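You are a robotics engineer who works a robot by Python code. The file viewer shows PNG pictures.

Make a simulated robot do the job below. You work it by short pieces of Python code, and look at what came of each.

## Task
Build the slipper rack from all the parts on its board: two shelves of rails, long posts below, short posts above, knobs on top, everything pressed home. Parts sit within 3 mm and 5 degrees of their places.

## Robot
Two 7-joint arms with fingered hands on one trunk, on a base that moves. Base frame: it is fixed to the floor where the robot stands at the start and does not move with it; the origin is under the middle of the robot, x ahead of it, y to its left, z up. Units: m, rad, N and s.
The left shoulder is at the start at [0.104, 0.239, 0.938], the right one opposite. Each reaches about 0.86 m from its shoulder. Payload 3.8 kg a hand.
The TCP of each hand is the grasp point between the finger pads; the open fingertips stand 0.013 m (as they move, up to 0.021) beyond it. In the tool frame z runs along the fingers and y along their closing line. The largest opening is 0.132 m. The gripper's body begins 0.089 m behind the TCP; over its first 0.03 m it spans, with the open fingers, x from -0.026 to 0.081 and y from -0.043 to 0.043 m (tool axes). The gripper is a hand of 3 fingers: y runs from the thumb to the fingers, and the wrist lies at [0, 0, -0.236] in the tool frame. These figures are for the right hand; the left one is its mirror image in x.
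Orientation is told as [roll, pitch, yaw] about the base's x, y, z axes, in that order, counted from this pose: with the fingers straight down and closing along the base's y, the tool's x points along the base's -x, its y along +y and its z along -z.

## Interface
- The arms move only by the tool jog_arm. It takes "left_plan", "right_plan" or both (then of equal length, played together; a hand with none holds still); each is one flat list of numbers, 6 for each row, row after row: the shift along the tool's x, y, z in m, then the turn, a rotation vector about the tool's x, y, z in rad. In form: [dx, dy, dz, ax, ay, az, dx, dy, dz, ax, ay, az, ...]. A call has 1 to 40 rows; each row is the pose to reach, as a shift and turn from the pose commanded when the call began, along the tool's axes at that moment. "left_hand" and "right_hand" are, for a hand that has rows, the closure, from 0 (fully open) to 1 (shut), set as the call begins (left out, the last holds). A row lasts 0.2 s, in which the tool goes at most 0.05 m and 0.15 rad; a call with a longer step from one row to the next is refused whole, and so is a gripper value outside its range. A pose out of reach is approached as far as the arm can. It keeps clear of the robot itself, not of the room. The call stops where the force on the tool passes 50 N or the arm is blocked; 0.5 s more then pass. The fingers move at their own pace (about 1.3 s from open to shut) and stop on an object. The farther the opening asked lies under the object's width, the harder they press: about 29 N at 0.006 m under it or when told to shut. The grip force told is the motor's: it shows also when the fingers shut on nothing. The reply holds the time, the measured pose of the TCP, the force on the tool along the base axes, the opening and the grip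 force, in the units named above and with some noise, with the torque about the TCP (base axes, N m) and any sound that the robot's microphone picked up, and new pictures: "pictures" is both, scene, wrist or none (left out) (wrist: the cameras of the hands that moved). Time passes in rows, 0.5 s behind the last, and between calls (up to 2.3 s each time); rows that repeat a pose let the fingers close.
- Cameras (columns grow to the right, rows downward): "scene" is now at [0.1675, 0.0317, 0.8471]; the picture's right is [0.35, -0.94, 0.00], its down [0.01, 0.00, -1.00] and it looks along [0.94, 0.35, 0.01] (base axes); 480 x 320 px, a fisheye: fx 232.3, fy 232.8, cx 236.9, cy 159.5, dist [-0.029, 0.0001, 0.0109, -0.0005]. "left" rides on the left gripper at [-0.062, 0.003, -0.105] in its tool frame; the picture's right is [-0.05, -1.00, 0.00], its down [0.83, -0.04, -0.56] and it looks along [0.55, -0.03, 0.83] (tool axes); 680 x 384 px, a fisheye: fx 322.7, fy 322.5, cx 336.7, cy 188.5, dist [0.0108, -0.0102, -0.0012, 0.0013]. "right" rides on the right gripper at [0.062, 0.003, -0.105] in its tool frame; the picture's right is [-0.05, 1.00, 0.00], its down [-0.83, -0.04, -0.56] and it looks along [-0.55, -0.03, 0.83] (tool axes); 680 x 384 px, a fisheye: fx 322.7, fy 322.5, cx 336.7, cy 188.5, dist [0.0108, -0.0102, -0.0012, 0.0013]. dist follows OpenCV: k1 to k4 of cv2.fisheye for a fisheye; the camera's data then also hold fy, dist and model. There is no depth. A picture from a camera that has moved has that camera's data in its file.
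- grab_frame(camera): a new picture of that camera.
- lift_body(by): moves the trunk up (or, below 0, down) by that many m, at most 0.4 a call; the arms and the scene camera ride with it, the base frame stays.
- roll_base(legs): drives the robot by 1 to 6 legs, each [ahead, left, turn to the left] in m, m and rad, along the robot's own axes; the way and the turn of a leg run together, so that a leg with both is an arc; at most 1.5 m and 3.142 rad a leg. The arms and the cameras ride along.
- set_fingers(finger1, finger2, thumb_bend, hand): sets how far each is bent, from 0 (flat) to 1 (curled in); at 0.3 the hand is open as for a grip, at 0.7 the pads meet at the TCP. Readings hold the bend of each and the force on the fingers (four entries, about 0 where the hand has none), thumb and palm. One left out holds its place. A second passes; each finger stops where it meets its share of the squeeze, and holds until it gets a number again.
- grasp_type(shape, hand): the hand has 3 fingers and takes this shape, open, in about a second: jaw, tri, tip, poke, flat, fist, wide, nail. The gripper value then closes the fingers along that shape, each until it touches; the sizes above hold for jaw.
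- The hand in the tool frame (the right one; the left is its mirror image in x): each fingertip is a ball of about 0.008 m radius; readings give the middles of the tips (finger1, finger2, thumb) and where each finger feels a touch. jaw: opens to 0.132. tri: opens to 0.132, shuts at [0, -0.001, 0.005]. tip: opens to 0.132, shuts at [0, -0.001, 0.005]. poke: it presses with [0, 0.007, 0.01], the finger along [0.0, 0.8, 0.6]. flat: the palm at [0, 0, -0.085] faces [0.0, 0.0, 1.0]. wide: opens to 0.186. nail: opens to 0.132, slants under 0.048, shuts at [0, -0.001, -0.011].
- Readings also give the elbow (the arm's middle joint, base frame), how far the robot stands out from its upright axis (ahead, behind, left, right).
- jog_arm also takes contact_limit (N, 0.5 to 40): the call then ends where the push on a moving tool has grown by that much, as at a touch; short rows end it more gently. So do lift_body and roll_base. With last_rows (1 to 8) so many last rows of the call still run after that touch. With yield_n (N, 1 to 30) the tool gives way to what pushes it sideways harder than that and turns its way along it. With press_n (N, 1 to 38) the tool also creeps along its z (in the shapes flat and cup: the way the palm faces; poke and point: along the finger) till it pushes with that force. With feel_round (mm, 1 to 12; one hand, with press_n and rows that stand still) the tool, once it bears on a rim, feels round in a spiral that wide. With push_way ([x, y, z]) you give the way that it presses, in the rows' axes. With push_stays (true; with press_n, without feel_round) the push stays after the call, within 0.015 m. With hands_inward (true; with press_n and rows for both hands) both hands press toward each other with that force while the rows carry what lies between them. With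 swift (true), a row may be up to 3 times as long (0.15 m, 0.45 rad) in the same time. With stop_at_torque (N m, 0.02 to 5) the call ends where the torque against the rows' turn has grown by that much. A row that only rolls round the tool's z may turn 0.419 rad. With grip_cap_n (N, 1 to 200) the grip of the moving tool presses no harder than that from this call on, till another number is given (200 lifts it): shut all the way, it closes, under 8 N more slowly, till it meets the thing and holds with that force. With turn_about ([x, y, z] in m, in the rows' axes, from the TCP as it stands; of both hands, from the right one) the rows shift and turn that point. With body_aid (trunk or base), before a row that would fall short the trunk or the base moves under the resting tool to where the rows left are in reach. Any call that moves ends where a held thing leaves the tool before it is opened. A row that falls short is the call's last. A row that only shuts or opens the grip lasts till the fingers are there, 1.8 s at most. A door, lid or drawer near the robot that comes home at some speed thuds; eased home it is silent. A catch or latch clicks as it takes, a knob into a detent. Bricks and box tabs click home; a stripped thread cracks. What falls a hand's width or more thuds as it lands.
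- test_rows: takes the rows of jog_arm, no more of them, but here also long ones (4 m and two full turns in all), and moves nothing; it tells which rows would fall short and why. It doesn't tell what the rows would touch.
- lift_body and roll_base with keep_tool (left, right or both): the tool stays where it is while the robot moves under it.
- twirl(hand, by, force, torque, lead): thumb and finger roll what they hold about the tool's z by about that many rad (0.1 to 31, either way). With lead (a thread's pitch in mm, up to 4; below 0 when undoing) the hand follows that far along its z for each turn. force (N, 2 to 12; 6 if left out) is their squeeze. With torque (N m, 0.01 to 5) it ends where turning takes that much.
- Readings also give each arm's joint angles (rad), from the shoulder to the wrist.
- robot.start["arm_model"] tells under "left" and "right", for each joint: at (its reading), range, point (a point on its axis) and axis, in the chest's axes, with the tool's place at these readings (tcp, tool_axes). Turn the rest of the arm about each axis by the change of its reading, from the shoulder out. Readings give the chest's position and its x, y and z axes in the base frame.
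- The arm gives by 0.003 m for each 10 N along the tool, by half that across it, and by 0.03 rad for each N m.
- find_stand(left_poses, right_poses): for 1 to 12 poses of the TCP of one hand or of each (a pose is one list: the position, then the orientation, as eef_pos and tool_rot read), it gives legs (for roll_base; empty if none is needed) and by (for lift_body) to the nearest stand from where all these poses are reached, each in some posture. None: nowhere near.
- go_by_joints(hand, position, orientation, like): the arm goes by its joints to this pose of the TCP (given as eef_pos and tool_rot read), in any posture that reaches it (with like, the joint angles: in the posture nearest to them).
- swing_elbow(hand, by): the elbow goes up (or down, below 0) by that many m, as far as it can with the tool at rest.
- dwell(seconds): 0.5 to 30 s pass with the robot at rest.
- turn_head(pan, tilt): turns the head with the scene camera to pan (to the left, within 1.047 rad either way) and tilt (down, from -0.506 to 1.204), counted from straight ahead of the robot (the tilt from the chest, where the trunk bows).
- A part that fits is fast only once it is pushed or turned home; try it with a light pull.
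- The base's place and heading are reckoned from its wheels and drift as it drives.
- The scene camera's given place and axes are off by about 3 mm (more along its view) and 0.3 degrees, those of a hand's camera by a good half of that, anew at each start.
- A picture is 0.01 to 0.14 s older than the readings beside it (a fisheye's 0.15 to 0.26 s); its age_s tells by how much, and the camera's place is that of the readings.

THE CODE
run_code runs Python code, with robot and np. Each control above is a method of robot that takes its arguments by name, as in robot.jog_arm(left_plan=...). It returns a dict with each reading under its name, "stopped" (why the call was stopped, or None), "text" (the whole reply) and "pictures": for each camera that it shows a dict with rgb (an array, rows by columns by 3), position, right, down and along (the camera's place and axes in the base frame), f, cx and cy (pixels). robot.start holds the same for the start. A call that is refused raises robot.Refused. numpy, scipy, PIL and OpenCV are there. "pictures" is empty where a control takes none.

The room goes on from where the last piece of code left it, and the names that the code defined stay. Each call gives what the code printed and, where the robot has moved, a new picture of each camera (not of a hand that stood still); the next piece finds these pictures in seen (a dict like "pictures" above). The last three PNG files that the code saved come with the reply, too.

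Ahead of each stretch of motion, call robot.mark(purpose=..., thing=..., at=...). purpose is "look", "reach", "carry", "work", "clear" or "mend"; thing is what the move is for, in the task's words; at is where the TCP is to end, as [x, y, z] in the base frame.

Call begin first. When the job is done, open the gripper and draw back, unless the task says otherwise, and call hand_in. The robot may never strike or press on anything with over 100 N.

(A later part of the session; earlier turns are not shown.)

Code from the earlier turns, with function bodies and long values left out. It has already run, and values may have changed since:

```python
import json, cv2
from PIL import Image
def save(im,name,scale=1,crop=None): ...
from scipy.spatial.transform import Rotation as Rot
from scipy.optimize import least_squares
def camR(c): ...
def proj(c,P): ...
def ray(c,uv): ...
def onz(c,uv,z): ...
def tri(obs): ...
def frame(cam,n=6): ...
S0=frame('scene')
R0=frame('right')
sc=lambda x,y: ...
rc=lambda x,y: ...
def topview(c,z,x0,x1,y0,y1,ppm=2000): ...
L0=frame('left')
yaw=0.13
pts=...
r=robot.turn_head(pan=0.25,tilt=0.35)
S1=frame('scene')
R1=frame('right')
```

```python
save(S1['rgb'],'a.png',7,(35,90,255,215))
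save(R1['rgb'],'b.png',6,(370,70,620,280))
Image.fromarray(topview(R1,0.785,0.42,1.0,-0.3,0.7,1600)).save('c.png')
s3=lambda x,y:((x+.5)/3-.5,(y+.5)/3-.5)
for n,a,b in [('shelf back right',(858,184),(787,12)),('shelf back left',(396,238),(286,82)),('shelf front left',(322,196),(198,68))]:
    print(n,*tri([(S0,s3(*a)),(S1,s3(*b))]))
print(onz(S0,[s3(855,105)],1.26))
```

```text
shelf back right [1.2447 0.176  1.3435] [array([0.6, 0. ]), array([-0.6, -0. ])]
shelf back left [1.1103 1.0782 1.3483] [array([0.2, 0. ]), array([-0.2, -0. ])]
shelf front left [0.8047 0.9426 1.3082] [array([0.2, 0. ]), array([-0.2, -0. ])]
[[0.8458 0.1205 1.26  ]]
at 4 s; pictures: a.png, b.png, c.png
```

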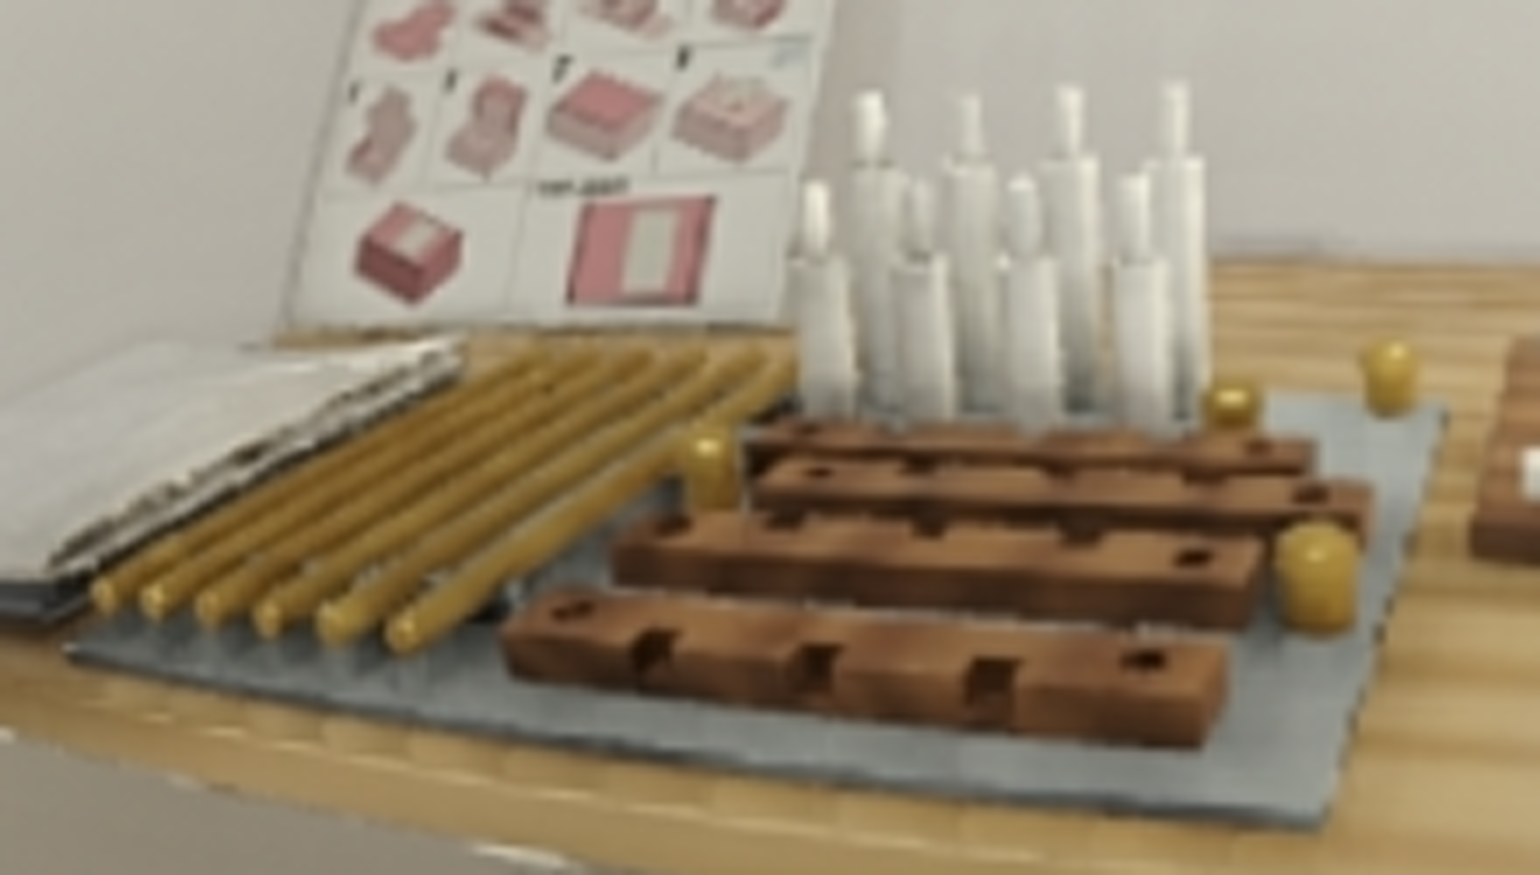

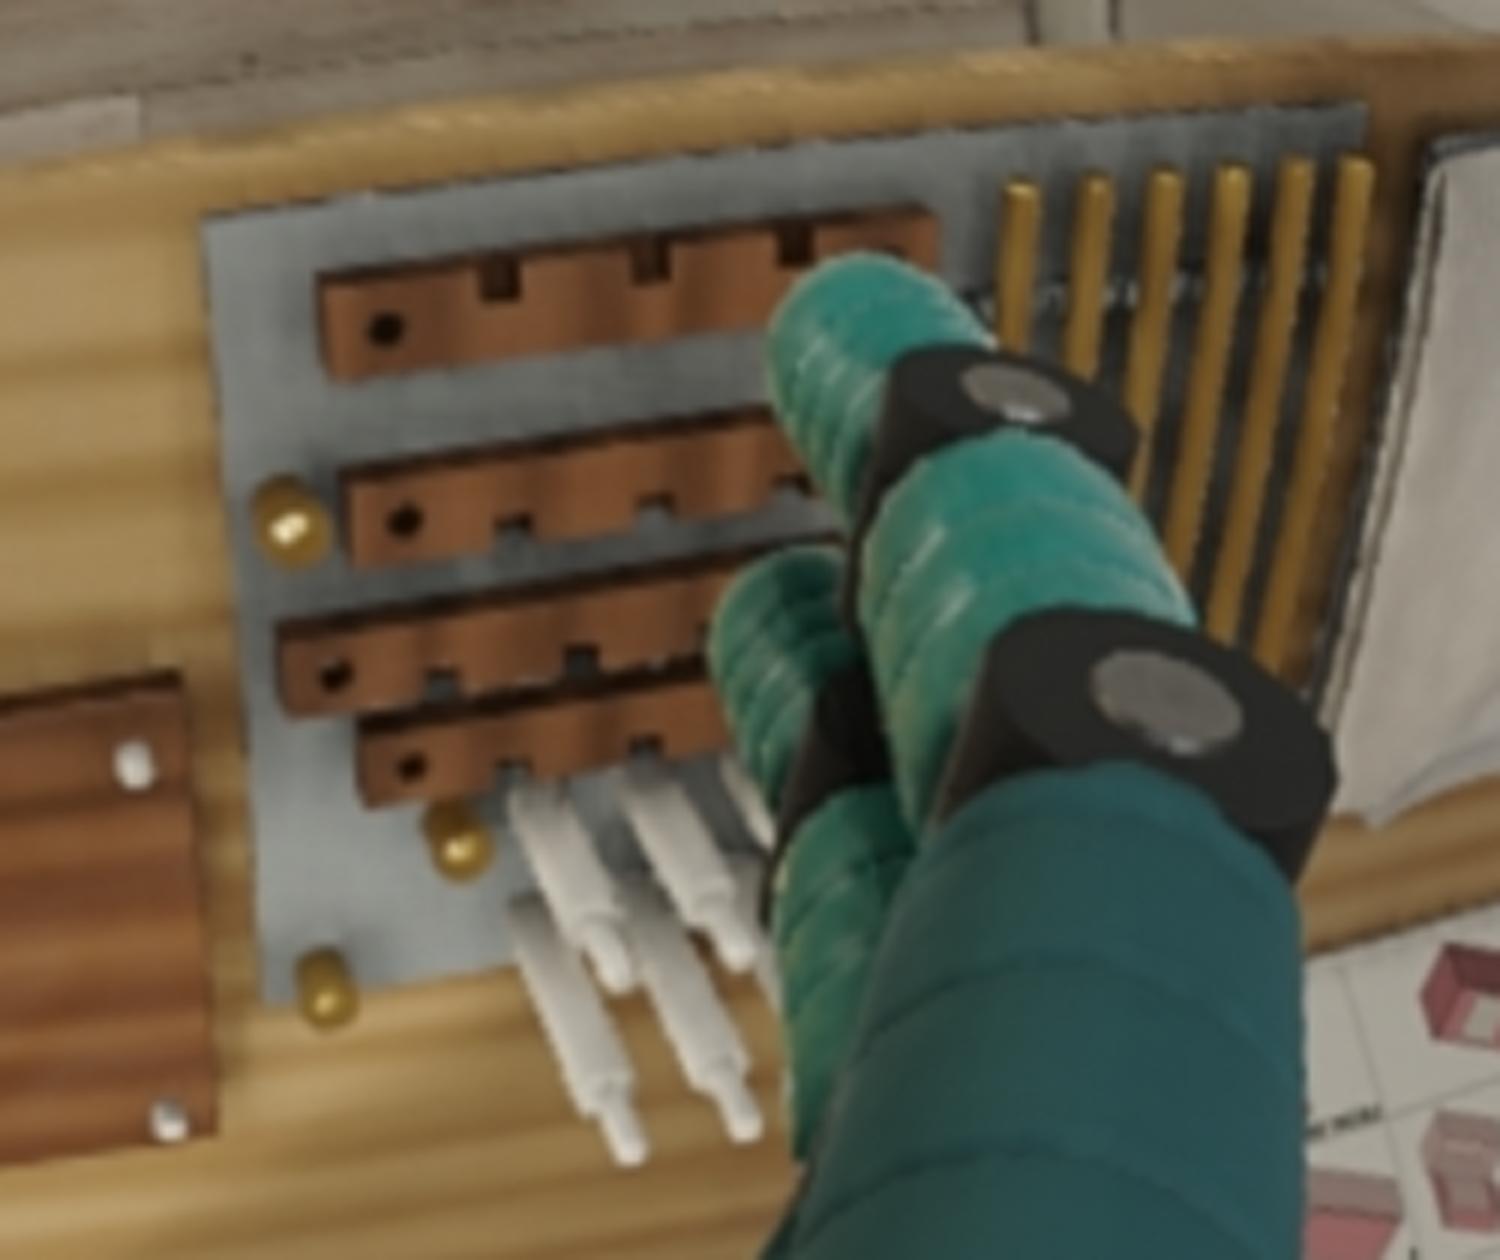

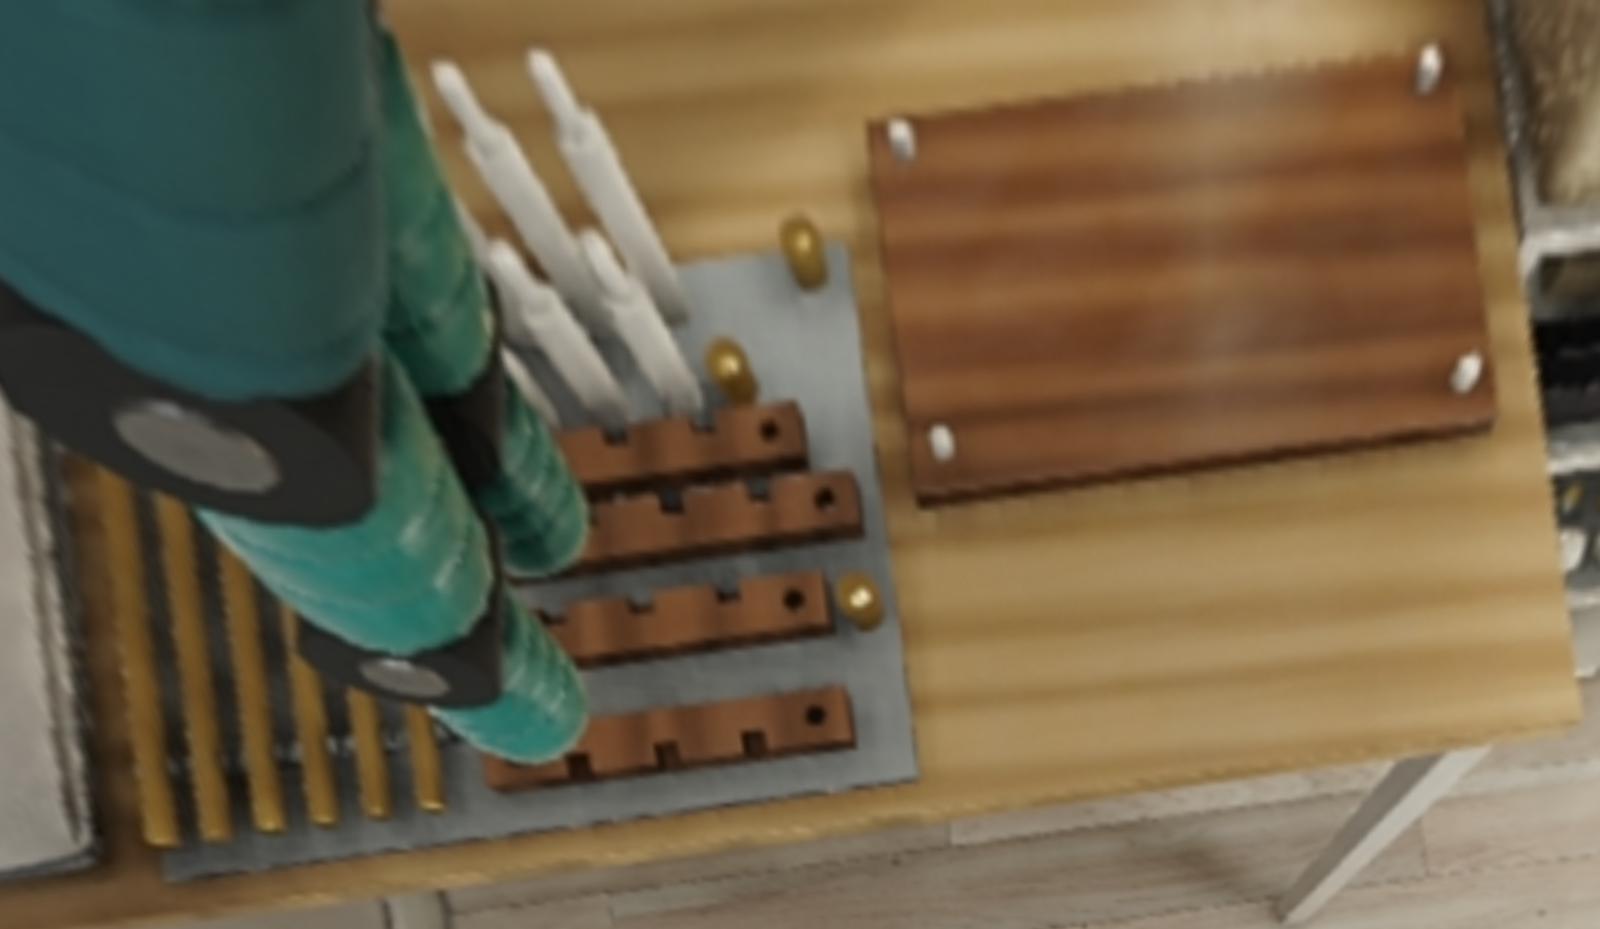

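```python
AM=robot.start['arm_model']
def fk_chest(h,q):
    m=AM[h]; R=np.eye(3); t=np.zeros(3); pts=[]
    for i in range(7):
        p=np.array(m['point'][i]); a=np.array(m['axis'][i]); a=a/np.linalg.norm(a)
        pts.append(R@p+t)
        Ri=Rot.from_rotvec(a*(q[i]-m['at'][i])).as_matrix()
        t=t+R@(p-Ri@p); R=R@Ri
    return R@np.array(m['tcp'])+t, R@np.array(m['tool_axes']).T, np.array(pts)
def fk(h,q,cp,cR):
    p,R,pts=fk_chest(h,q); return cR@p+cp, cR@R, pts@cR.T+cp
Rd=np.diag([-1.,1,-1])
def rpy2R(e): return Rot.from_euler('xyz',e).as_matrix()@Rd
def R2rpy(R): return Rot.from_matrix(R@Rd).as_euler('xyz')
last=r
cp=np.array(r['chest position']); cR=np.array(r['chest axes']).T
p,R,pts=fk('right',r['right_joint angles'],cp,cR); print(p,R2rpy(R),pts)
TH=0.131
def Rz(a): return Rot.from_euler('z',a).as_matrix()
def ik(p,R,q0,cp,cR,h='right'):
    lo,hi=np.array(AM[h]['range']).T; mid=(lo+hi)/2
    def f(q):
        pp,RR,_=fk(h,q,cp,cR)
        return np.r_[(pp-p)*100,Rot.from_matrix(RR@R.T).as_rotvec()*30,0.05*((q-mid)/(hi-lo)*2)**3,0.01*(q-q0)]
    s=least_squares(f,np.clip(q0,lo+1e-3,hi-1e-3),bounds=(lo,hi)); return s.x,np.linalg.norm(s.fun[:6])
tests={'A':(0.912,-0.311,1.06,0),'B':(0.912,-0.311,0.89,0),'nr':(0.724,-0.311,0.89,0),'C':(0.912,0.016,1.06,0),'nl':(0.724,0.016,1.06,0),'D':(0.857,0.30,0.87,0),'E':(0.70,0.51,0.785,0),'F-':(0.573,0.19,0.777,-1.57),'F+':(0.573,0.19,0.777,1.57),'b3+':(0.71,0.17,0.777,1.57),'G':(0.637,0.078,0.78,0),'rail-':(0.87,-0.148,1.05,-1.57),'rail+':(0.87,-0.148,1.05,1.57)}
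ub,vb,psi=0.283,0.141,0.7
P=[]
for n,(u,v,z,yw) in tests.items():
    pr=Rz(-psi)@np.array([u-ub,v-vb,z]); q,e=ik(pr,rpy2R([0,0,yw-psi]),np.array([1.5,1,-1,1.3,2,-1.5,0]),cp,cR)
    fs=robot.find_stand(right_poses=[list(pr)+[0,0,yw-psi]])
    print(n,pr,q.round(2),round(e,2),fk('right',q,cp,cR)[2][3].round(2),fs['text'].replace('\n',' '))
```

```text
[0.3711 0.0061 1.258 ] [ 0.0007  0.0015 -0.001 ] [[ 0.0496 -0.1745  1.0973]
 [ 0.0725 -0.2321  1.1276]
 [ 0.1436 -0.2454  1.1919]
 [ 0.3075 -0.2479  1.3497]
 [ 0.3425 -0.1745  1.4075]
 [ 0.3715  0.006   1.4943]
 [ 0.3713  0.006   1.4394]]
A [ 0.1899 -0.7509  1.06  ] [ 1.48  2.35 -1.35  1.1   2.05 -1.68 -1.68] 0.0 [ 0.01 -0.52  1.25] legs: [[0.0, -0.075, 0.0]] by: 0.0
B [ 0.1899 -0.7509  0.89  ] [ 1.52  2.29 -1.85  1.32  2.2  -1.16 -1.68] 0.0 [ 0.01 -0.53  1.23] legs: [[0.0, -0.075, 0.0]] by: 0.0
nr [ 0.0461 -0.6298  0.89  ] [ 0.73  2.57 -1.83  1.9   2.86 -0.65 -2.23] 2.48 [ 0.03 -0.46  1.34] legs: [] by: 0.0
C [ 0.4006 -0.5008  1.06  ] [ 0.74  2.09 -0.2   1.63  2.07 -1.68 -0.71] 0.0 [ 0.11 -0.52  1.25] legs: [] by: 0.0
nl [ 0.2568 -0.3797  1.06  ] [ 1.73  2.32 -0.86  2.35  2.25 -1.7  -0.28] 0.0 [ 0.   -0.52  1.24] legs: [] by: 0.0
D [ 0.5415 -0.2482  0.87  ] [ 1.83  1.22 -1.42  1.65  1.68 -1.42 -0.04] 0.0 [ 0.32 -0.45  1.15] legs: [] by: 0.0
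E [0.5567 0.0136 0.785 ] [ 1.86  0.48 -1.46  1.18  1.56 -1.37  0.24] 0.0 [ 0.4  -0.23  1.08] legs: [[0.075, 0.0, 0.0]] by: 0.0
F- [ 0.2534 -0.1493  0.777 ] [ 0.93  0.8  -0.81  2.51  1.07 -2.01  2.29] 2.04 [ 0.25 -0.42  0.9 ] legs: [[0.0, -0.075, 0.0]] by: 0.0
F+ [ 0.2534 -0.1493  0.777 ] [ 0.93  0.8  -0.81  2.51  1.07 -2.01 -0.85] 2.04 [ 0.25 -0.42  0.9 ] legs: [[-0.075, 0.0, 0.0]] by: 0.0
b3+ [ 0.3453 -0.2529  0.777 ] [ 1.37  1.47 -1.28  2.38  1.31 -1.29 -1.15] 0.0 [ 0.24 -0.52  1.1 ] legs: [] by: 0.0
G [ 0.2302 -0.2762  0.78  ] [ 0.32  0.94 -0.07  2.51  1.11 -2.01  0.07] 4.42 [ 0.09 -0.5   0.9 ] legs: [[-0.075, 0.0, 0.0]] by: 0.0
rail- [ 0.2628 -0.5992  1.05  ] [ 1.61  2.42 -1.21  1.74  2.03 -1.65  0.49] 0.0 [-0.02 -0.51  1.25] legs: [] by: 0.0
rail+ [ 0.2628 -0.5992  1.05  ] [ 1.73  2.4  -1.26  1.75  1.98 -1.71 -2.62] 0.0 [-0.02 -0.52  1.23] legs: [] by: 0.0
at 4 s; pictures: scene
```

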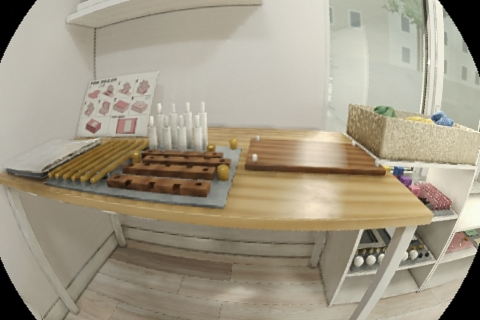

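```python
def chest_at(l):
    x=np.interp(l,[0,0.16,0.237],[0.0634,0.0314,0.012]); z=np.interp(l,[0,0.16,0.237],[0.9498,1.1052,1.178]); a=np.radians(np.interp(l,[0,0.16,0.237],[35.6,23.3,17.4]))
    return np.array([x,0,z]),Rot.from_euler('y',a).as_matrix()
def fkw(q,m=AM['right']):
    # fast FK
    R=np.eye(3); t=np.zeros(3); pts=[]
    for i in range(7):
        p=PT[i]; K=KK[i]; d=q[i]-AT[i]
        pts.append(R@p+t)
        Ri=np.eye(3)+np.sin(d)*K+(1-np.cos(d))*(K@K)
        t=t+R@(p-Ri@p); R=R@Ri
    return R@TC+t,R@TA,np.array(pts)
m=AM['right']; PT=np.array(m['point']); AT=np.array(m['at']); AX=np.array(m['axis']); AX/=np.linalg.norm(AX,axis=1)[:,None]
KK=[np.array([[0,-a[2],a[1]],[a[2],0,-a[0]],[-a[1],a[0],0]]) for a in AX]; TC=np.array(m['tcp']); TA=np.array(m['tool_axes']).T
LO,HI=np.array(m['range']).T
# sample the workspace: wrist position and tool z in the chest frame, with joint margin
rng=np.random.default_rng(0)
def batch_fk(Q):
    n=len(Q); R=np.tile(np.eye(3),(n,1,1)); t=np.zeros((n,3)); pts=[]
    for i in range(7):
        d=(Q[:,i]-AT[i])[:,None,None]; pts.append(R@PT[i]+t)
        Ri=np.eye(3)+np.sin(d)*KK[i]+(1-np.cos(d))*(KK[i]@KK[i])
        t=t+np.einsum('nij,nj->ni',R,PT[i]-Ri@PT[i]); R=R@Ri
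    return R@TC+t,R@TA,np.stack(pts,1)
Q=rng.uniform(LO,HI,(3000000,7)); Q[:,4:]=AT[4:]
_,_,pts=batch_fk(Q)
W=pts[:,5]; fore=W-pts[:,4]; fore/=np.linalg.norm(fore,axis=1)[:,None]
mar=np.minimum(np.minimum(Q-LO,HI-Q)[:,:4].min(1),Q[:,3]-0.55)
keep=(mar>0)&(W[:,0]>-0.25)&(pts[:,3,1]<-0.2)
W=W[keep];fore=fore[keep];mar=mar[keep];Qk=Q[keep]
from scipy.spatial import cKDTree
tree=cKDTree(W)
def margin(pw,zt,cp,cR):
    w=cR.T@(pw-cp); z=cR.T@zt
    idx=tree.query_ball_point(w,0.012)
    if not idx: return -1
    j6=np.arccos(np.clip(fore[idx]@z,-1,1))
    return np.minimum(mar[idx],2.007-j6).max()
T={'A':(0.912,-0.311,1.07,0),'B':(0.912,-0.311,0.89,0),'nr':(0.724,-0.311,0.89,0),'nrh':(0.724,-0.311,1.07,0),'C':(0.912,0.016,1.07,0),'nl':(0.724,0.016,1.07,0),'nll':(0.724,0.016,0.89,0),'D':(0.857,0.30,0.87,0),'E':(0.70,0.51,0.785,0.3),'F':(0.573,0.19,0.777,0),'Fup':(0.6,0.15,0.9,0),'G':(0.637,0.078,0.78,0)}
res=[]
for l in (0.16,0.2,0.23):
  cp_,cR_=chest_at(l)
  for psi in np.arange(-0.1,0.81,0.1):
    for ub in np.arange(0.26,0.42,0.015):
      for vb in np.arange(0.05,0.3,0.02):
        ms=[]
        for n,(u,v,z,le) in T.items():
            zt=np.array([0,np.sin(le),-np.cos(le)]); pw=Rz(-psi)@(np.array([u-ub,v-vb,z])-0.236*zt); zt=Rz(-psi)@zt
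            mm=margin(pw,zt,cp_,cR_)
            cl=np.hypot(pw[0]-cp_[0],pw[1])-0.235
            ms.append(min(mm,cl*10))
            if ms[-1]<0: break
        if min(ms)>0: res.append((min(ms),l,psi,ub,vb,list(T)[int(np.argmin(ms))]))
res.sort(reverse=True)
for x in res[:25]: print(np.round(x[:5],3),x[5])
```

```text
[0.102 0.23  0.7   0.26  0.07 ] Fup
[0.099 0.23  0.8   0.26  0.07 ] Fup
[0.099 0.23  0.7   0.26  0.11 ] Fup
[0.099 0.23  0.6   0.26  0.15 ] Fup
[0.099 0.23  0.5   0.26  0.19 ] Fup
[0.095 0.16  0.7   0.26  0.05 ] Fup
[0.093 0.16  0.8   0.26  0.05 ] G
[0.09 0.2  0.8  0.26 0.07] G
[0.086 0.23  0.4   0.26  0.21 ] A
[0.084 0.23  0.7   0.275 0.07 ] Fup
[0.084 0.23  0.6   0.26  0.11 ] Fup
[0.081 0.23  0.8   0.26  0.09 ] G
[0.078 0.16  0.7   0.26  0.07 ] Fup
[0.078 0.16  0.6   0.26  0.11 ] Fup
[0.078 0.16  0.5   0.26  0.15 ] Fup
[0.078 0.16  0.4   0.26  0.19 ] Fup
[0.078 0.16  0.6   0.26  0.13 ] Fup
[0.076 0.23  0.8   0.26  0.05 ] Fup
[0.073 0.2   0.8   0.26  0.05 ] G
[0.073 0.2   0.7   0.26  0.09 ] G
[0.068 0.16  0.6   0.26  0.09 ] Fup
[0.068 0.16  0.7   0.26  0.09 ] G
[0.067 0.2   0.7   0.26  0.07 ] Fup
[0.065 0.16  0.7   0.275 0.07 ] Fup
[0.065 0.16  0.6   0.275 0.11 ] Fup
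at 4 s; pictures: none, as the robot has not moved
```

```python
T={'A':(0.912,-0.311,1.06,0),'B':(0.912,-0.311,0.89,0),'nr':(0.724,-0.311,0.89,0),'nrh':(0.724,-0.311,1.06,0),'C':(0.912,0.016,1.06,0),'nl':(0.724,0.016,1.06,0),'nll':(0.724,0.016,0.89,0),'D':(0.857,0.30,0.87,0),'E6':(0.70,0.51,0.785,0.25),'E3':(0.70,0.41,0.785,0),'F':(0.573,0.19,0.777,0),'G':(0.637,0.078,0.78,0),'b2':(0.65,0.2,0.777,0),'b3':(0.71,0.17,0.777,0)}
names=list(T); G_=[];M_=[]
for l in (0.16,0.23):
  cp_,cR_=chest_at(l)
  for psi in (0,0.15,0.3,0.45,0.6):
    for ub in np.arange(0.22,0.43,0.02):
      for vb in np.arange(0.04,0.33,0.03):
        ms=[]
        for n,(u,v,z,le) in T.items():
            zt=np.array([0,np.sin(le),-np.cos(le)]); pw=Rz(-psi)@(np.array([u-ub,v-vb,z])-0.236*zt); zt=Rz(-psi)@zt
            ms.append(min(margin(pw,zt,cp_,cR_),(np.hypot(pw[0]-cp_[0],pw[1])-0.235)*10))
        G_.append((l,psi,ub,vb));M_.append(ms)
G_=np.array(G_);M_=np.array(M_)
print(names)
base=['A','B','nr','nrh','C','nl','nll','D']
for st,sub in {'posts':base,'posts+rails':base+['E6','E3','b3'],'posts+bars':base+['F','G','b2','b3'],'all':names}.items():
    sc_=M_[:,[names.index(n) for n in sub]].min(1)
    print(st)
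    for i in np.argsort(-sc_)[:6]: print('  ',G_[i],sc_[i].round(2),M_[i].round(2))
```

```text
['A', 'B', 'nr', 'nrh', 'C', 'nl', 'nll', 'D', 'E6', 'E3', 'F', 'G', 'b2', 'b3']
posts
   [0.23 0.6  0.22 0.1 ] 0.37 [ 0.42  0.55  0.41  0.59  0.5   0.5   0.37  0.41 -1.   -1.    0.38  0.28  0.6   0.69]
   [0.16 0.45 0.26 0.1 ] 0.36 [ 0.37  0.69  0.49  0.4   0.39  0.37  0.36  0.51 -1.   -1.    0.29  0.13  0.45  0.55]
   [0.23 0.6  0.22 0.13] 0.34 [0.34 0.43 0.5  0.43 0.42 0.46 0.41 0.5  0.32 0.61 0.31 0.23 0.48 0.55]
   [0.16 0.45 0.26 0.13] 0.34 [ 0.4   0.67  0.56  0.34  0.39  0.36  0.35  0.69 -1.    0.63  0.18  0.1   0.38  0.45]
   [0.16 0.6  0.22 0.1 ] 0.33 [ 0.33  0.58  0.61  0.47  0.43  0.4   0.4   0.54 -1.    0.63  0.24  0.18  0.36  0.52]
   [0.23 0.45 0.26 0.16] 0.33 [ 0.39  0.51  0.45  0.56  0.54  0.43  0.33  0.57 -1.    0.67  0.27  0.19  0.47  0.57]
posts+rails
   [0.23 0.6  0.24 0.16] 0.32 [0.36 0.48 0.5  0.61 0.5  0.36 0.32 0.48 0.65 0.78 0.19 0.16 0.39 0.52]
   [0.23 0.6  0.22 0.13] 0.32 [0.34 0.43 0.5  0.43 0.42 0.46 0.41 0.5  0.32 0.61 0.31 0.23 0.48 0.55]
   [0.23 0.6  0.24 0.13] 0.31 [0.47 0.58 0.51 0.61 0.45 0.41 0.31 0.56 0.44 0.65 0.27 0.19 0.47 0.53]
   [0.23 0.45 0.26 0.19] 0.3 [0.3  0.39 0.5  0.6  0.48 0.42 0.33 0.61 0.54 0.62 0.19 0.18 0.4  0.49]
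   [0.23 0.45 0.28 0.22] 0.29 [0.3  0.37 0.45 0.62 0.49 0.34 0.29 0.81 0.83 0.62 0.1  0.11 0.29 0.37]
   [0.23 0.6  0.26 0.13] 0.28 [0.49 0.64 0.48 0.59 0.49 0.37 0.28 0.73 0.47 0.71 0.25 0.15 0.41 0.5 ]
posts+bars
   [0.23 0.45 0.24 0.13] 0.31 [ 0.4   0.44  0.54  0.64  0.57  0.4   0.38  0.31 -1.   -1.    0.38  0.31  0.58  0.68]
   [0.23 0.45 0.26 0.1 ] 0.3 [ 0.44  0.7   0.5   0.54  0.41  0.34  0.31  0.33 -1.   -1.    0.41  0.3   0.61  0.58]
   [0.23 0.3  0.28 0.13] 0.29 [ 0.45  0.59  0.61  0.55  0.48  0.41  0.33  0.31 -1.   -1.    0.44  0.29  0.61  0.69]
   [0.23 0.3  0.26 0.16] 0.29 [ 0.29  0.35  0.62  0.64  0.34  0.42  0.39  0.34 -1.   -1.    0.4   0.3   0.58  0.69]
   [0.23 0.6  0.24 0.07] 0.28 [ 0.49  0.7   0.47  0.52  0.5   0.37  0.32  0.34 -1.   -1.    0.43  0.28  0.57  0.68]
   [0.23 0.6  0.26 0.04] 0.28 [ 0.51  0.79  0.38  0.44  0.41  0.38  0.29  0.28 -1.   -1.    0.51  0.3   0.68  0.51]
all
   [0.23 0.6  0.22 0.13] 0.23 [0.34 0.43 0.5  0.43 0.42 0.46 0.41 0.5  0.32 0.61 0.31 0.23 0.48 0.55]
   [0.23 0.6  0.22 0.16] 0.2 [0.2  0.31 0.51 0.62 0.53 0.42 0.42 0.46 0.53 0.2  0.23 0.22 0.44 0.55]
   [0.23 0.6  0.24 0.13] 0.19 [0.47 0.58 0.51 0.61 0.45 0.41 0.31 0.56 0.44 0.65 0.27 0.19 0.47 0.53]
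   [0.23 0.45 0.26 0.19] 0.18 [0.3  0.39 0.5  0.6  0.48 0.42 0.33 0.61 0.54 0.62 0.19 0.18 0.4  0.49]
   [0.23 0.6  0.24 0.16] 0.16 [0.36 0.48 0.5  0.61 0.5  0.36 0.32 0.48 0.65 0.78 0.19 0.16 0.39 0.52]
   [0.23 0.6  0.26 0.13] 0.15 [0.49 0.64 0.48 0.59 0.49 0.37 0.28 0.73 0.47 0.71 0.25 0.15 0.41 0.5 ]
at 4 s; pictures: none, as the robot has not moved
```

```python
def rows_from(p0,R0,poses):
    out=[]
    for p,R in poses: out+=list(R0.T@(np.array(p)-p0))+list(Rot.from_matrix(R0.T@R).as_rotvec())
    return [float(x) for x in out]
p0=np.array(last['right_eef_pos']); R0_=rpy2R(last['right_tool_rot'])
ub,vb,psi=0.24,0.13,0.6
def rel(u,v,z,yw,dz=-0.07): return Rz(-psi)@np.array([u-ub,v-vb,z+dz])+[-0.0,0,0], rpy2R([0,0,yw-psi])
for n,seq in {'D-A':[(0.8,0.25,1.05,0),(0.857,0.30,0.87,0),(0.857,0.3,1.0,0),(0.912,0.016,1.06,0),(0.912,-0.311,1.06,0),(0.912,-0.311,0.89,0),(0.724,-0.311,0.89,0),(0.724,0.016,0.89,0)],
              'E':[(0.75,0.4,1.0,0),(0.70,0.51,0.785,0)],'F-':[(0.65,0.2,0.95,-0.8),(0.573,0.19,0.777,-1.57)],'F+':[(0.65,0.2,0.95,0.8),(0.573,0.19,0.777,1.57)],'G':[(0.7,0.2,0.95,0),(0.637,0.078,0.78,0)]}.items():
    t=robot.test_rows(right_plan=rows_from(p0,R0_,[rel(*s) for s in seq])); print(n,t['text'],[k for k in t])
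```

```text
D-A every row is in reach
right fingertips at the last pose, as now bent (base frame): [[0.367, -0.3, 0.816], [0.387, -0.313, 0.816], [0.293, -0.429, 0.817]] ['stopped', 'text', 'every row is in reach', 'right fingertips at the last pose, as now bent (base frame)', 'pictures']
E every row is in reach
right fingertips at the last pose, as now bent (base frame): [[0.627, 0.121, 0.711], [0.646, 0.108, 0.711], [0.552, -0.008, 0.712]] ['stopped', 'text', 'every row is in reach', 'right fingertips at the last pose, as now bent (base frame)', 'pictures']
F- every row is in reach
right fingertips at the last pose, as now bent (base frame): [[0.377, -0.17, 0.703], [0.363, -0.19, 0.703], [0.247, -0.096, 0.704]] ['stopped', 'text', 'every row is in reach', 'right fingertips at the last pose, as now bent (base frame)', 'pictures']
F+ every row is in reach
right fingertips at the last pose, as now bent (base frame): [[0.241, -0.107, 0.703], [0.255, -0.087, 0.703], [0.371, -0.181, 0.704]] ['stopped', 'text', 'every row is in reach', 'right fingertips at the last pose, as now bent (base frame)', 'pictures']
G every row is in reach
right fingertips at the last pose, as now bent (base frame): [[0.331, -0.199, 0.706], [0.35, -0.213, 0.706], [0.256, -0.329, 0.707]] ['stopped', 'text', 'every row is in reach', 'right fingertips at the last pose, as now bent (base frame)', 'pictures']
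at 4 s; pictures: scene
```

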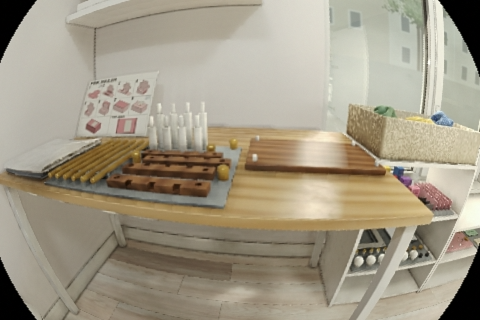

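```python
ub,vb,psi=0.25,0.15,0.55
tgt=(Rz(TH)@np.array([ub,vb,0]))[:2]-np.array([0.0016,0]); a=TH+psi-0.003
V=np.array([[np.sin(a)/a,-(1-np.cos(a))/a],[(1-np.cos(a))/a,np.sin(a)/a]]); leg=np.linalg.solve(V,tgt); print(leg,a)
robot.mark(purpose="reach",thing="long post",at=[0.51,0.42,1.32])
r=robot.lift_body(by=0.065); print(r['stopped'],r['chest position'],r['chest axes'])
r=robot.roll_base(legs=[[float(leg[0]),float(leg[1]),float(a)]]); print(r['stopped'])
r=robot.turn_head(pan=-0.85,tilt=0.3); print(r['text']); last=r
S2=frame('scene');R2=frame('right')
print({a:b for a,b in S2.items() if a!='rgb'})
save(S2['rgb'],'a.png',3); save(R2['rgb'],'b.png',2.5)
```

```text
[0.2794 0.0975] 0.678
None [-0.0016, 0.0017, 1.1707] [[0.9807, -0.0001, -0.1955], [0.0001, 1.0, -0.0002], [0.1955, 0.0001, 0.9807]]
None
time_s: 9.3
left_eef_pos: [0.2669, 0.6146, 1.3155]
left_tool_rot: [0.003, 0.001, 0.646]
left_wrist_force: [-0.2, -1.4, 0.2]
left_torque: [0.01, -0.01, 0.05]
left_width: 0.1321
left_grasp_force: 0.0
left_shape: jaw
left_bend: [0.3, 0.3, 0.3]
left_finger forces: [0.0, 0.1, 0.0, 0.1, 0.1, 0.0]
left_fingertips: [[-0.0126, 0.0735, 0.0048], [0.012, 0.0744, 0.0047], [-0.0002, -0.0753, 0.0038]]
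left_joint angles: [0.288, 2.45, 0.471, 1.585, -0.607, 1.932, -1.096]
left_elbow: [0.0024, 0.5529, 1.4279]
right_eef_pos: [0.5261, 0.4062, 1.3218]
right_tool_rot: [-0.001, -0.004, 0.643]
right_wrist_force: [-0.3, 0.6, 0.0]
right_torque: [0.0, -0.02, 0.02]
right_width: 0.1323
right_grasp_force: 0.0
right_shape: jaw
right_bend: [0.3, 0.3, 0.3]
right_finger forces: [0.1, 0.0, 0.1, 0.0, 0.0, 0.1]
right_fingertips: [[0.0114, 0.0739, 0.0049], [-0.0116, 0.0738, 0.0049], [-0.0002, -0.0747, 0.0034]]
right_joint angles: [2.436, 0.637, -1.201, 1.18, 2.192, -2.018, -0.281]
right_elbow: [0.5938, 0.1544, 1.4133]
trunk travel left (down, up): [-0.467, 0.015]
robot x, y, heading: [0.2343, 0.1768, 0.647]
stands out: [0.418, 0.28, 0.517, 0.309]
chest position: [0.2294, 0.1744, 1.1712]
chest axes: [[0.7833, 0.5909, -0.1931], [-0.6022, 0.7983, 0.0], [0.1542, 0.1163, 0.9812]]
head pan, tilt: [-0.799, 0.302]
cut short: leg 1
{'position': array([0.4106, 0.2275, 1.068 ]), 'right': array([-0.1522, -0.9884,  0.    ]), 'down': array([-0.2939,  0.0452, -0.9548]), 'along': array([ 0.9436, -0.1453, -0.2974]), 'f': 232.3, 'cx': 236.9, 'cy': 159.5, 'fy': 232.8, 'dist': array([-0.029 ,  0.0001,  0.0109, -0.0005]), 'model': 'fisheye', 'age_s': 0.235}
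at 9 s; pictures: scene, right, left, a.png, b.png
```

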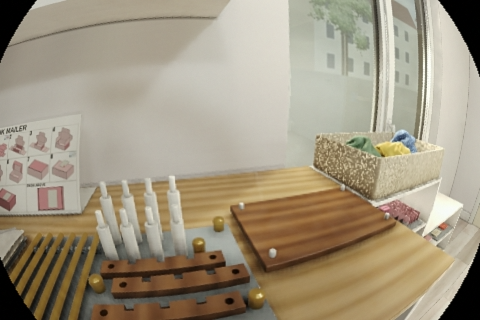

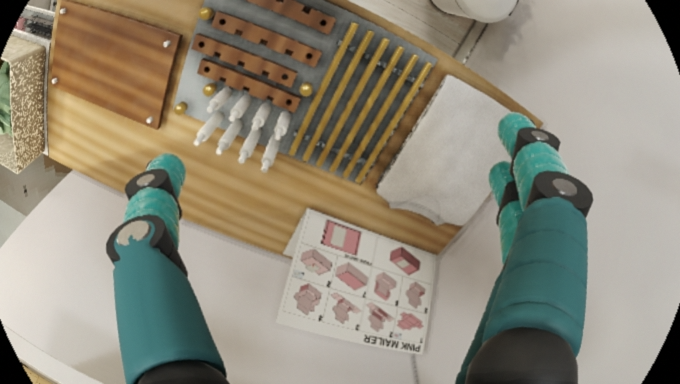

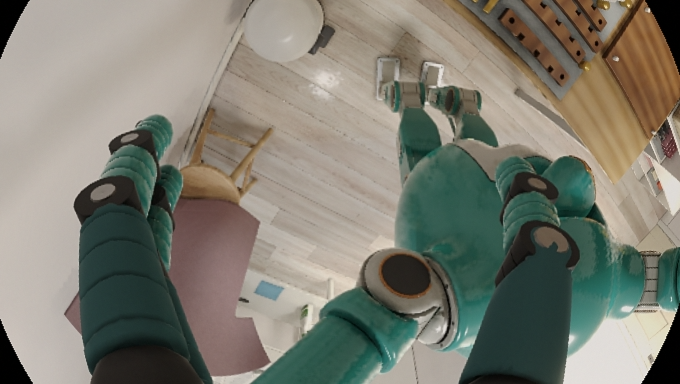

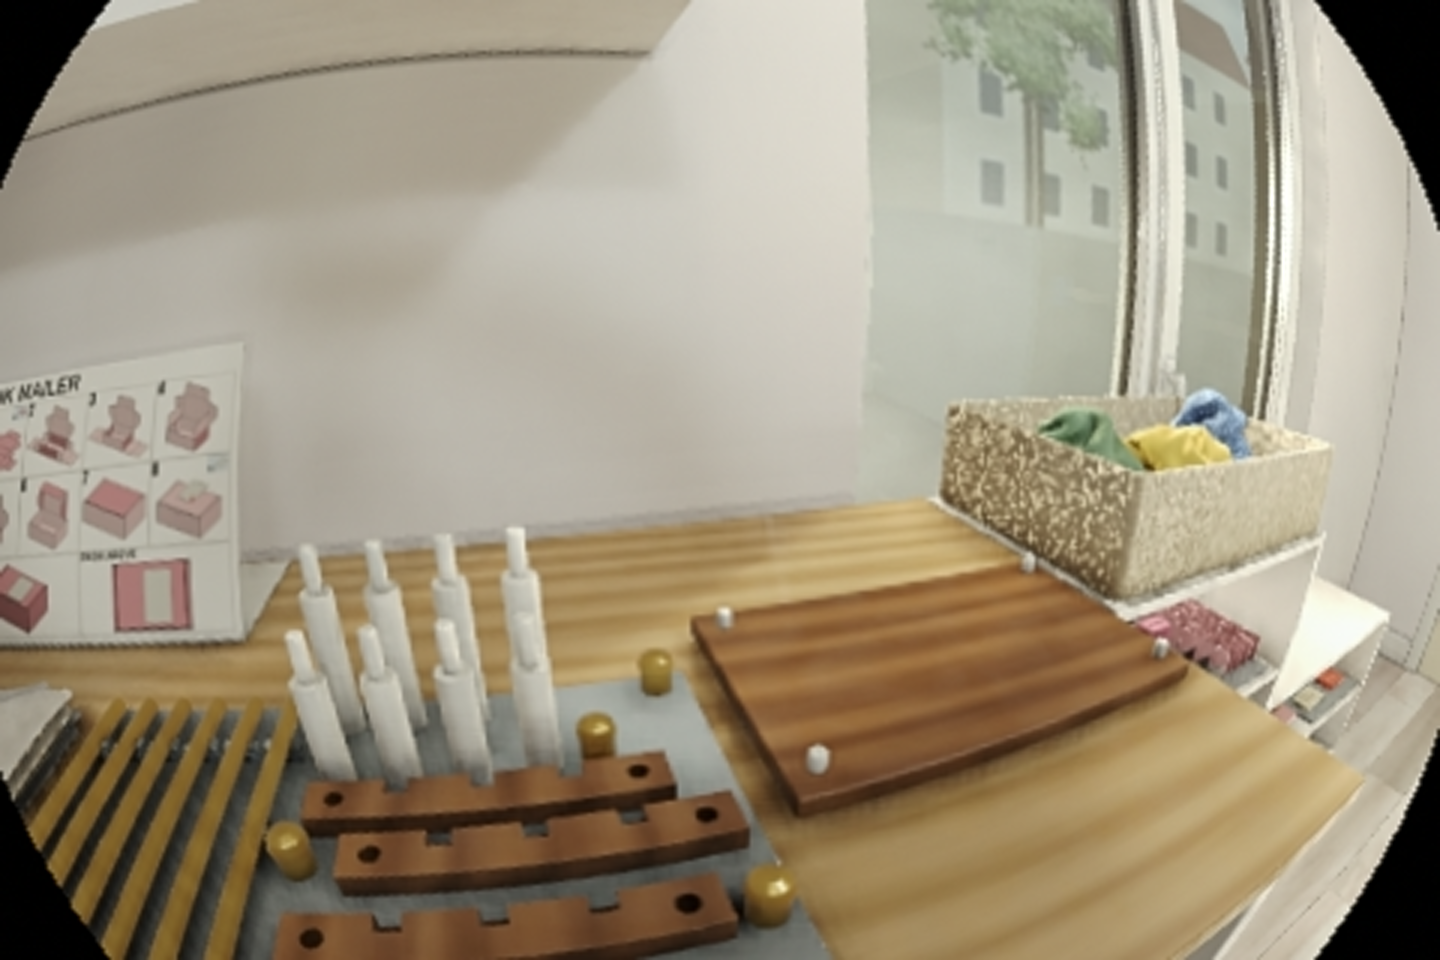

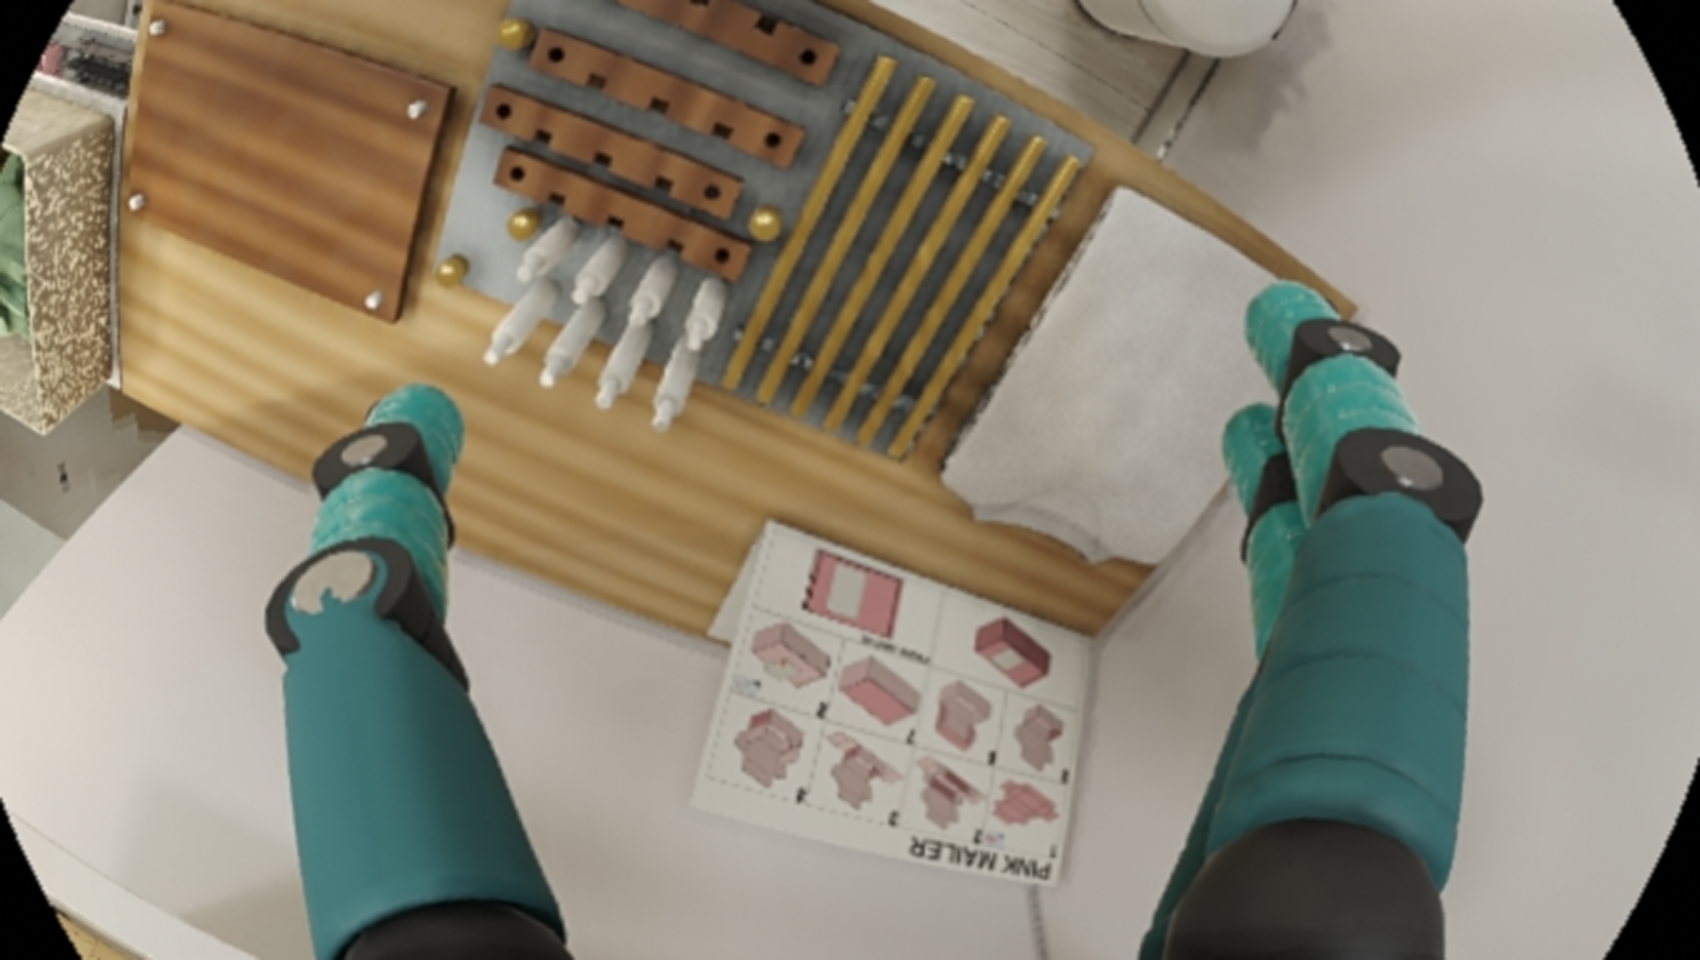

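```python
L2=frame('left')
def zoom(c,x0,y0,x1,y1,k,name,over=None,grid=10):
    im=cv2.resize(c['rgb'][y0:y1,x0:x1],None,fx=k,fy=k,interpolation=cv2.INTER_CUBIC).copy()
    T_=lambda uv:((np.array(uv,float)-[x0,y0]+.5)*k-.5)
    if grid:
        for x in range((x0//grid+1)*grid,x1,grid):
            X=int(round(T_([x,0])[0])); cv2.line(im,(X,0),(X,8),(255,0,0),1); cv2.putText(im,str(x),(X-14,22),0,0.42,(255,0,0),1)
        for y in range((y0//grid+1)*grid,y1,grid):
            Y=int(round(T_([0,y])[1])); cv2.line(im,(0,Y),(8,Y),(255,0,0),1); cv2.putText(im,str(y),(10,Y+4),0,0.42,(255,0,0),1)
    for o in over or []:
        P,col=o if isinstance(o,tuple) else (o,(255,0,0))
        uv=T_(proj(c,P))
        if len(uv)==1: cv2.drawMarker(im,tuple(int(round(v)) for v in uv[0]),col,cv2.MARKER_CROSS,10,1)
        else: cv2.polylines(im,[np.round(uv*16).astype(np.int32)],False,col,1,cv2.LINE_AA,4)
    if name: Image.fromarray(im).save(name)
    return im
def unz(x0,y0,k): return lambda x,y:((x+.5)/k-.5+x0,(y+.5)/k-.5+y0)
zoom(S2,80,165,290,320,7,'a.png'); zoom(R2,150,0,350,180,7,'b.png'); zoom(L2,450,0,660,130,7,'c.png')
```

```text
at 9 s; pictures: a.png, b.png, c.png
```

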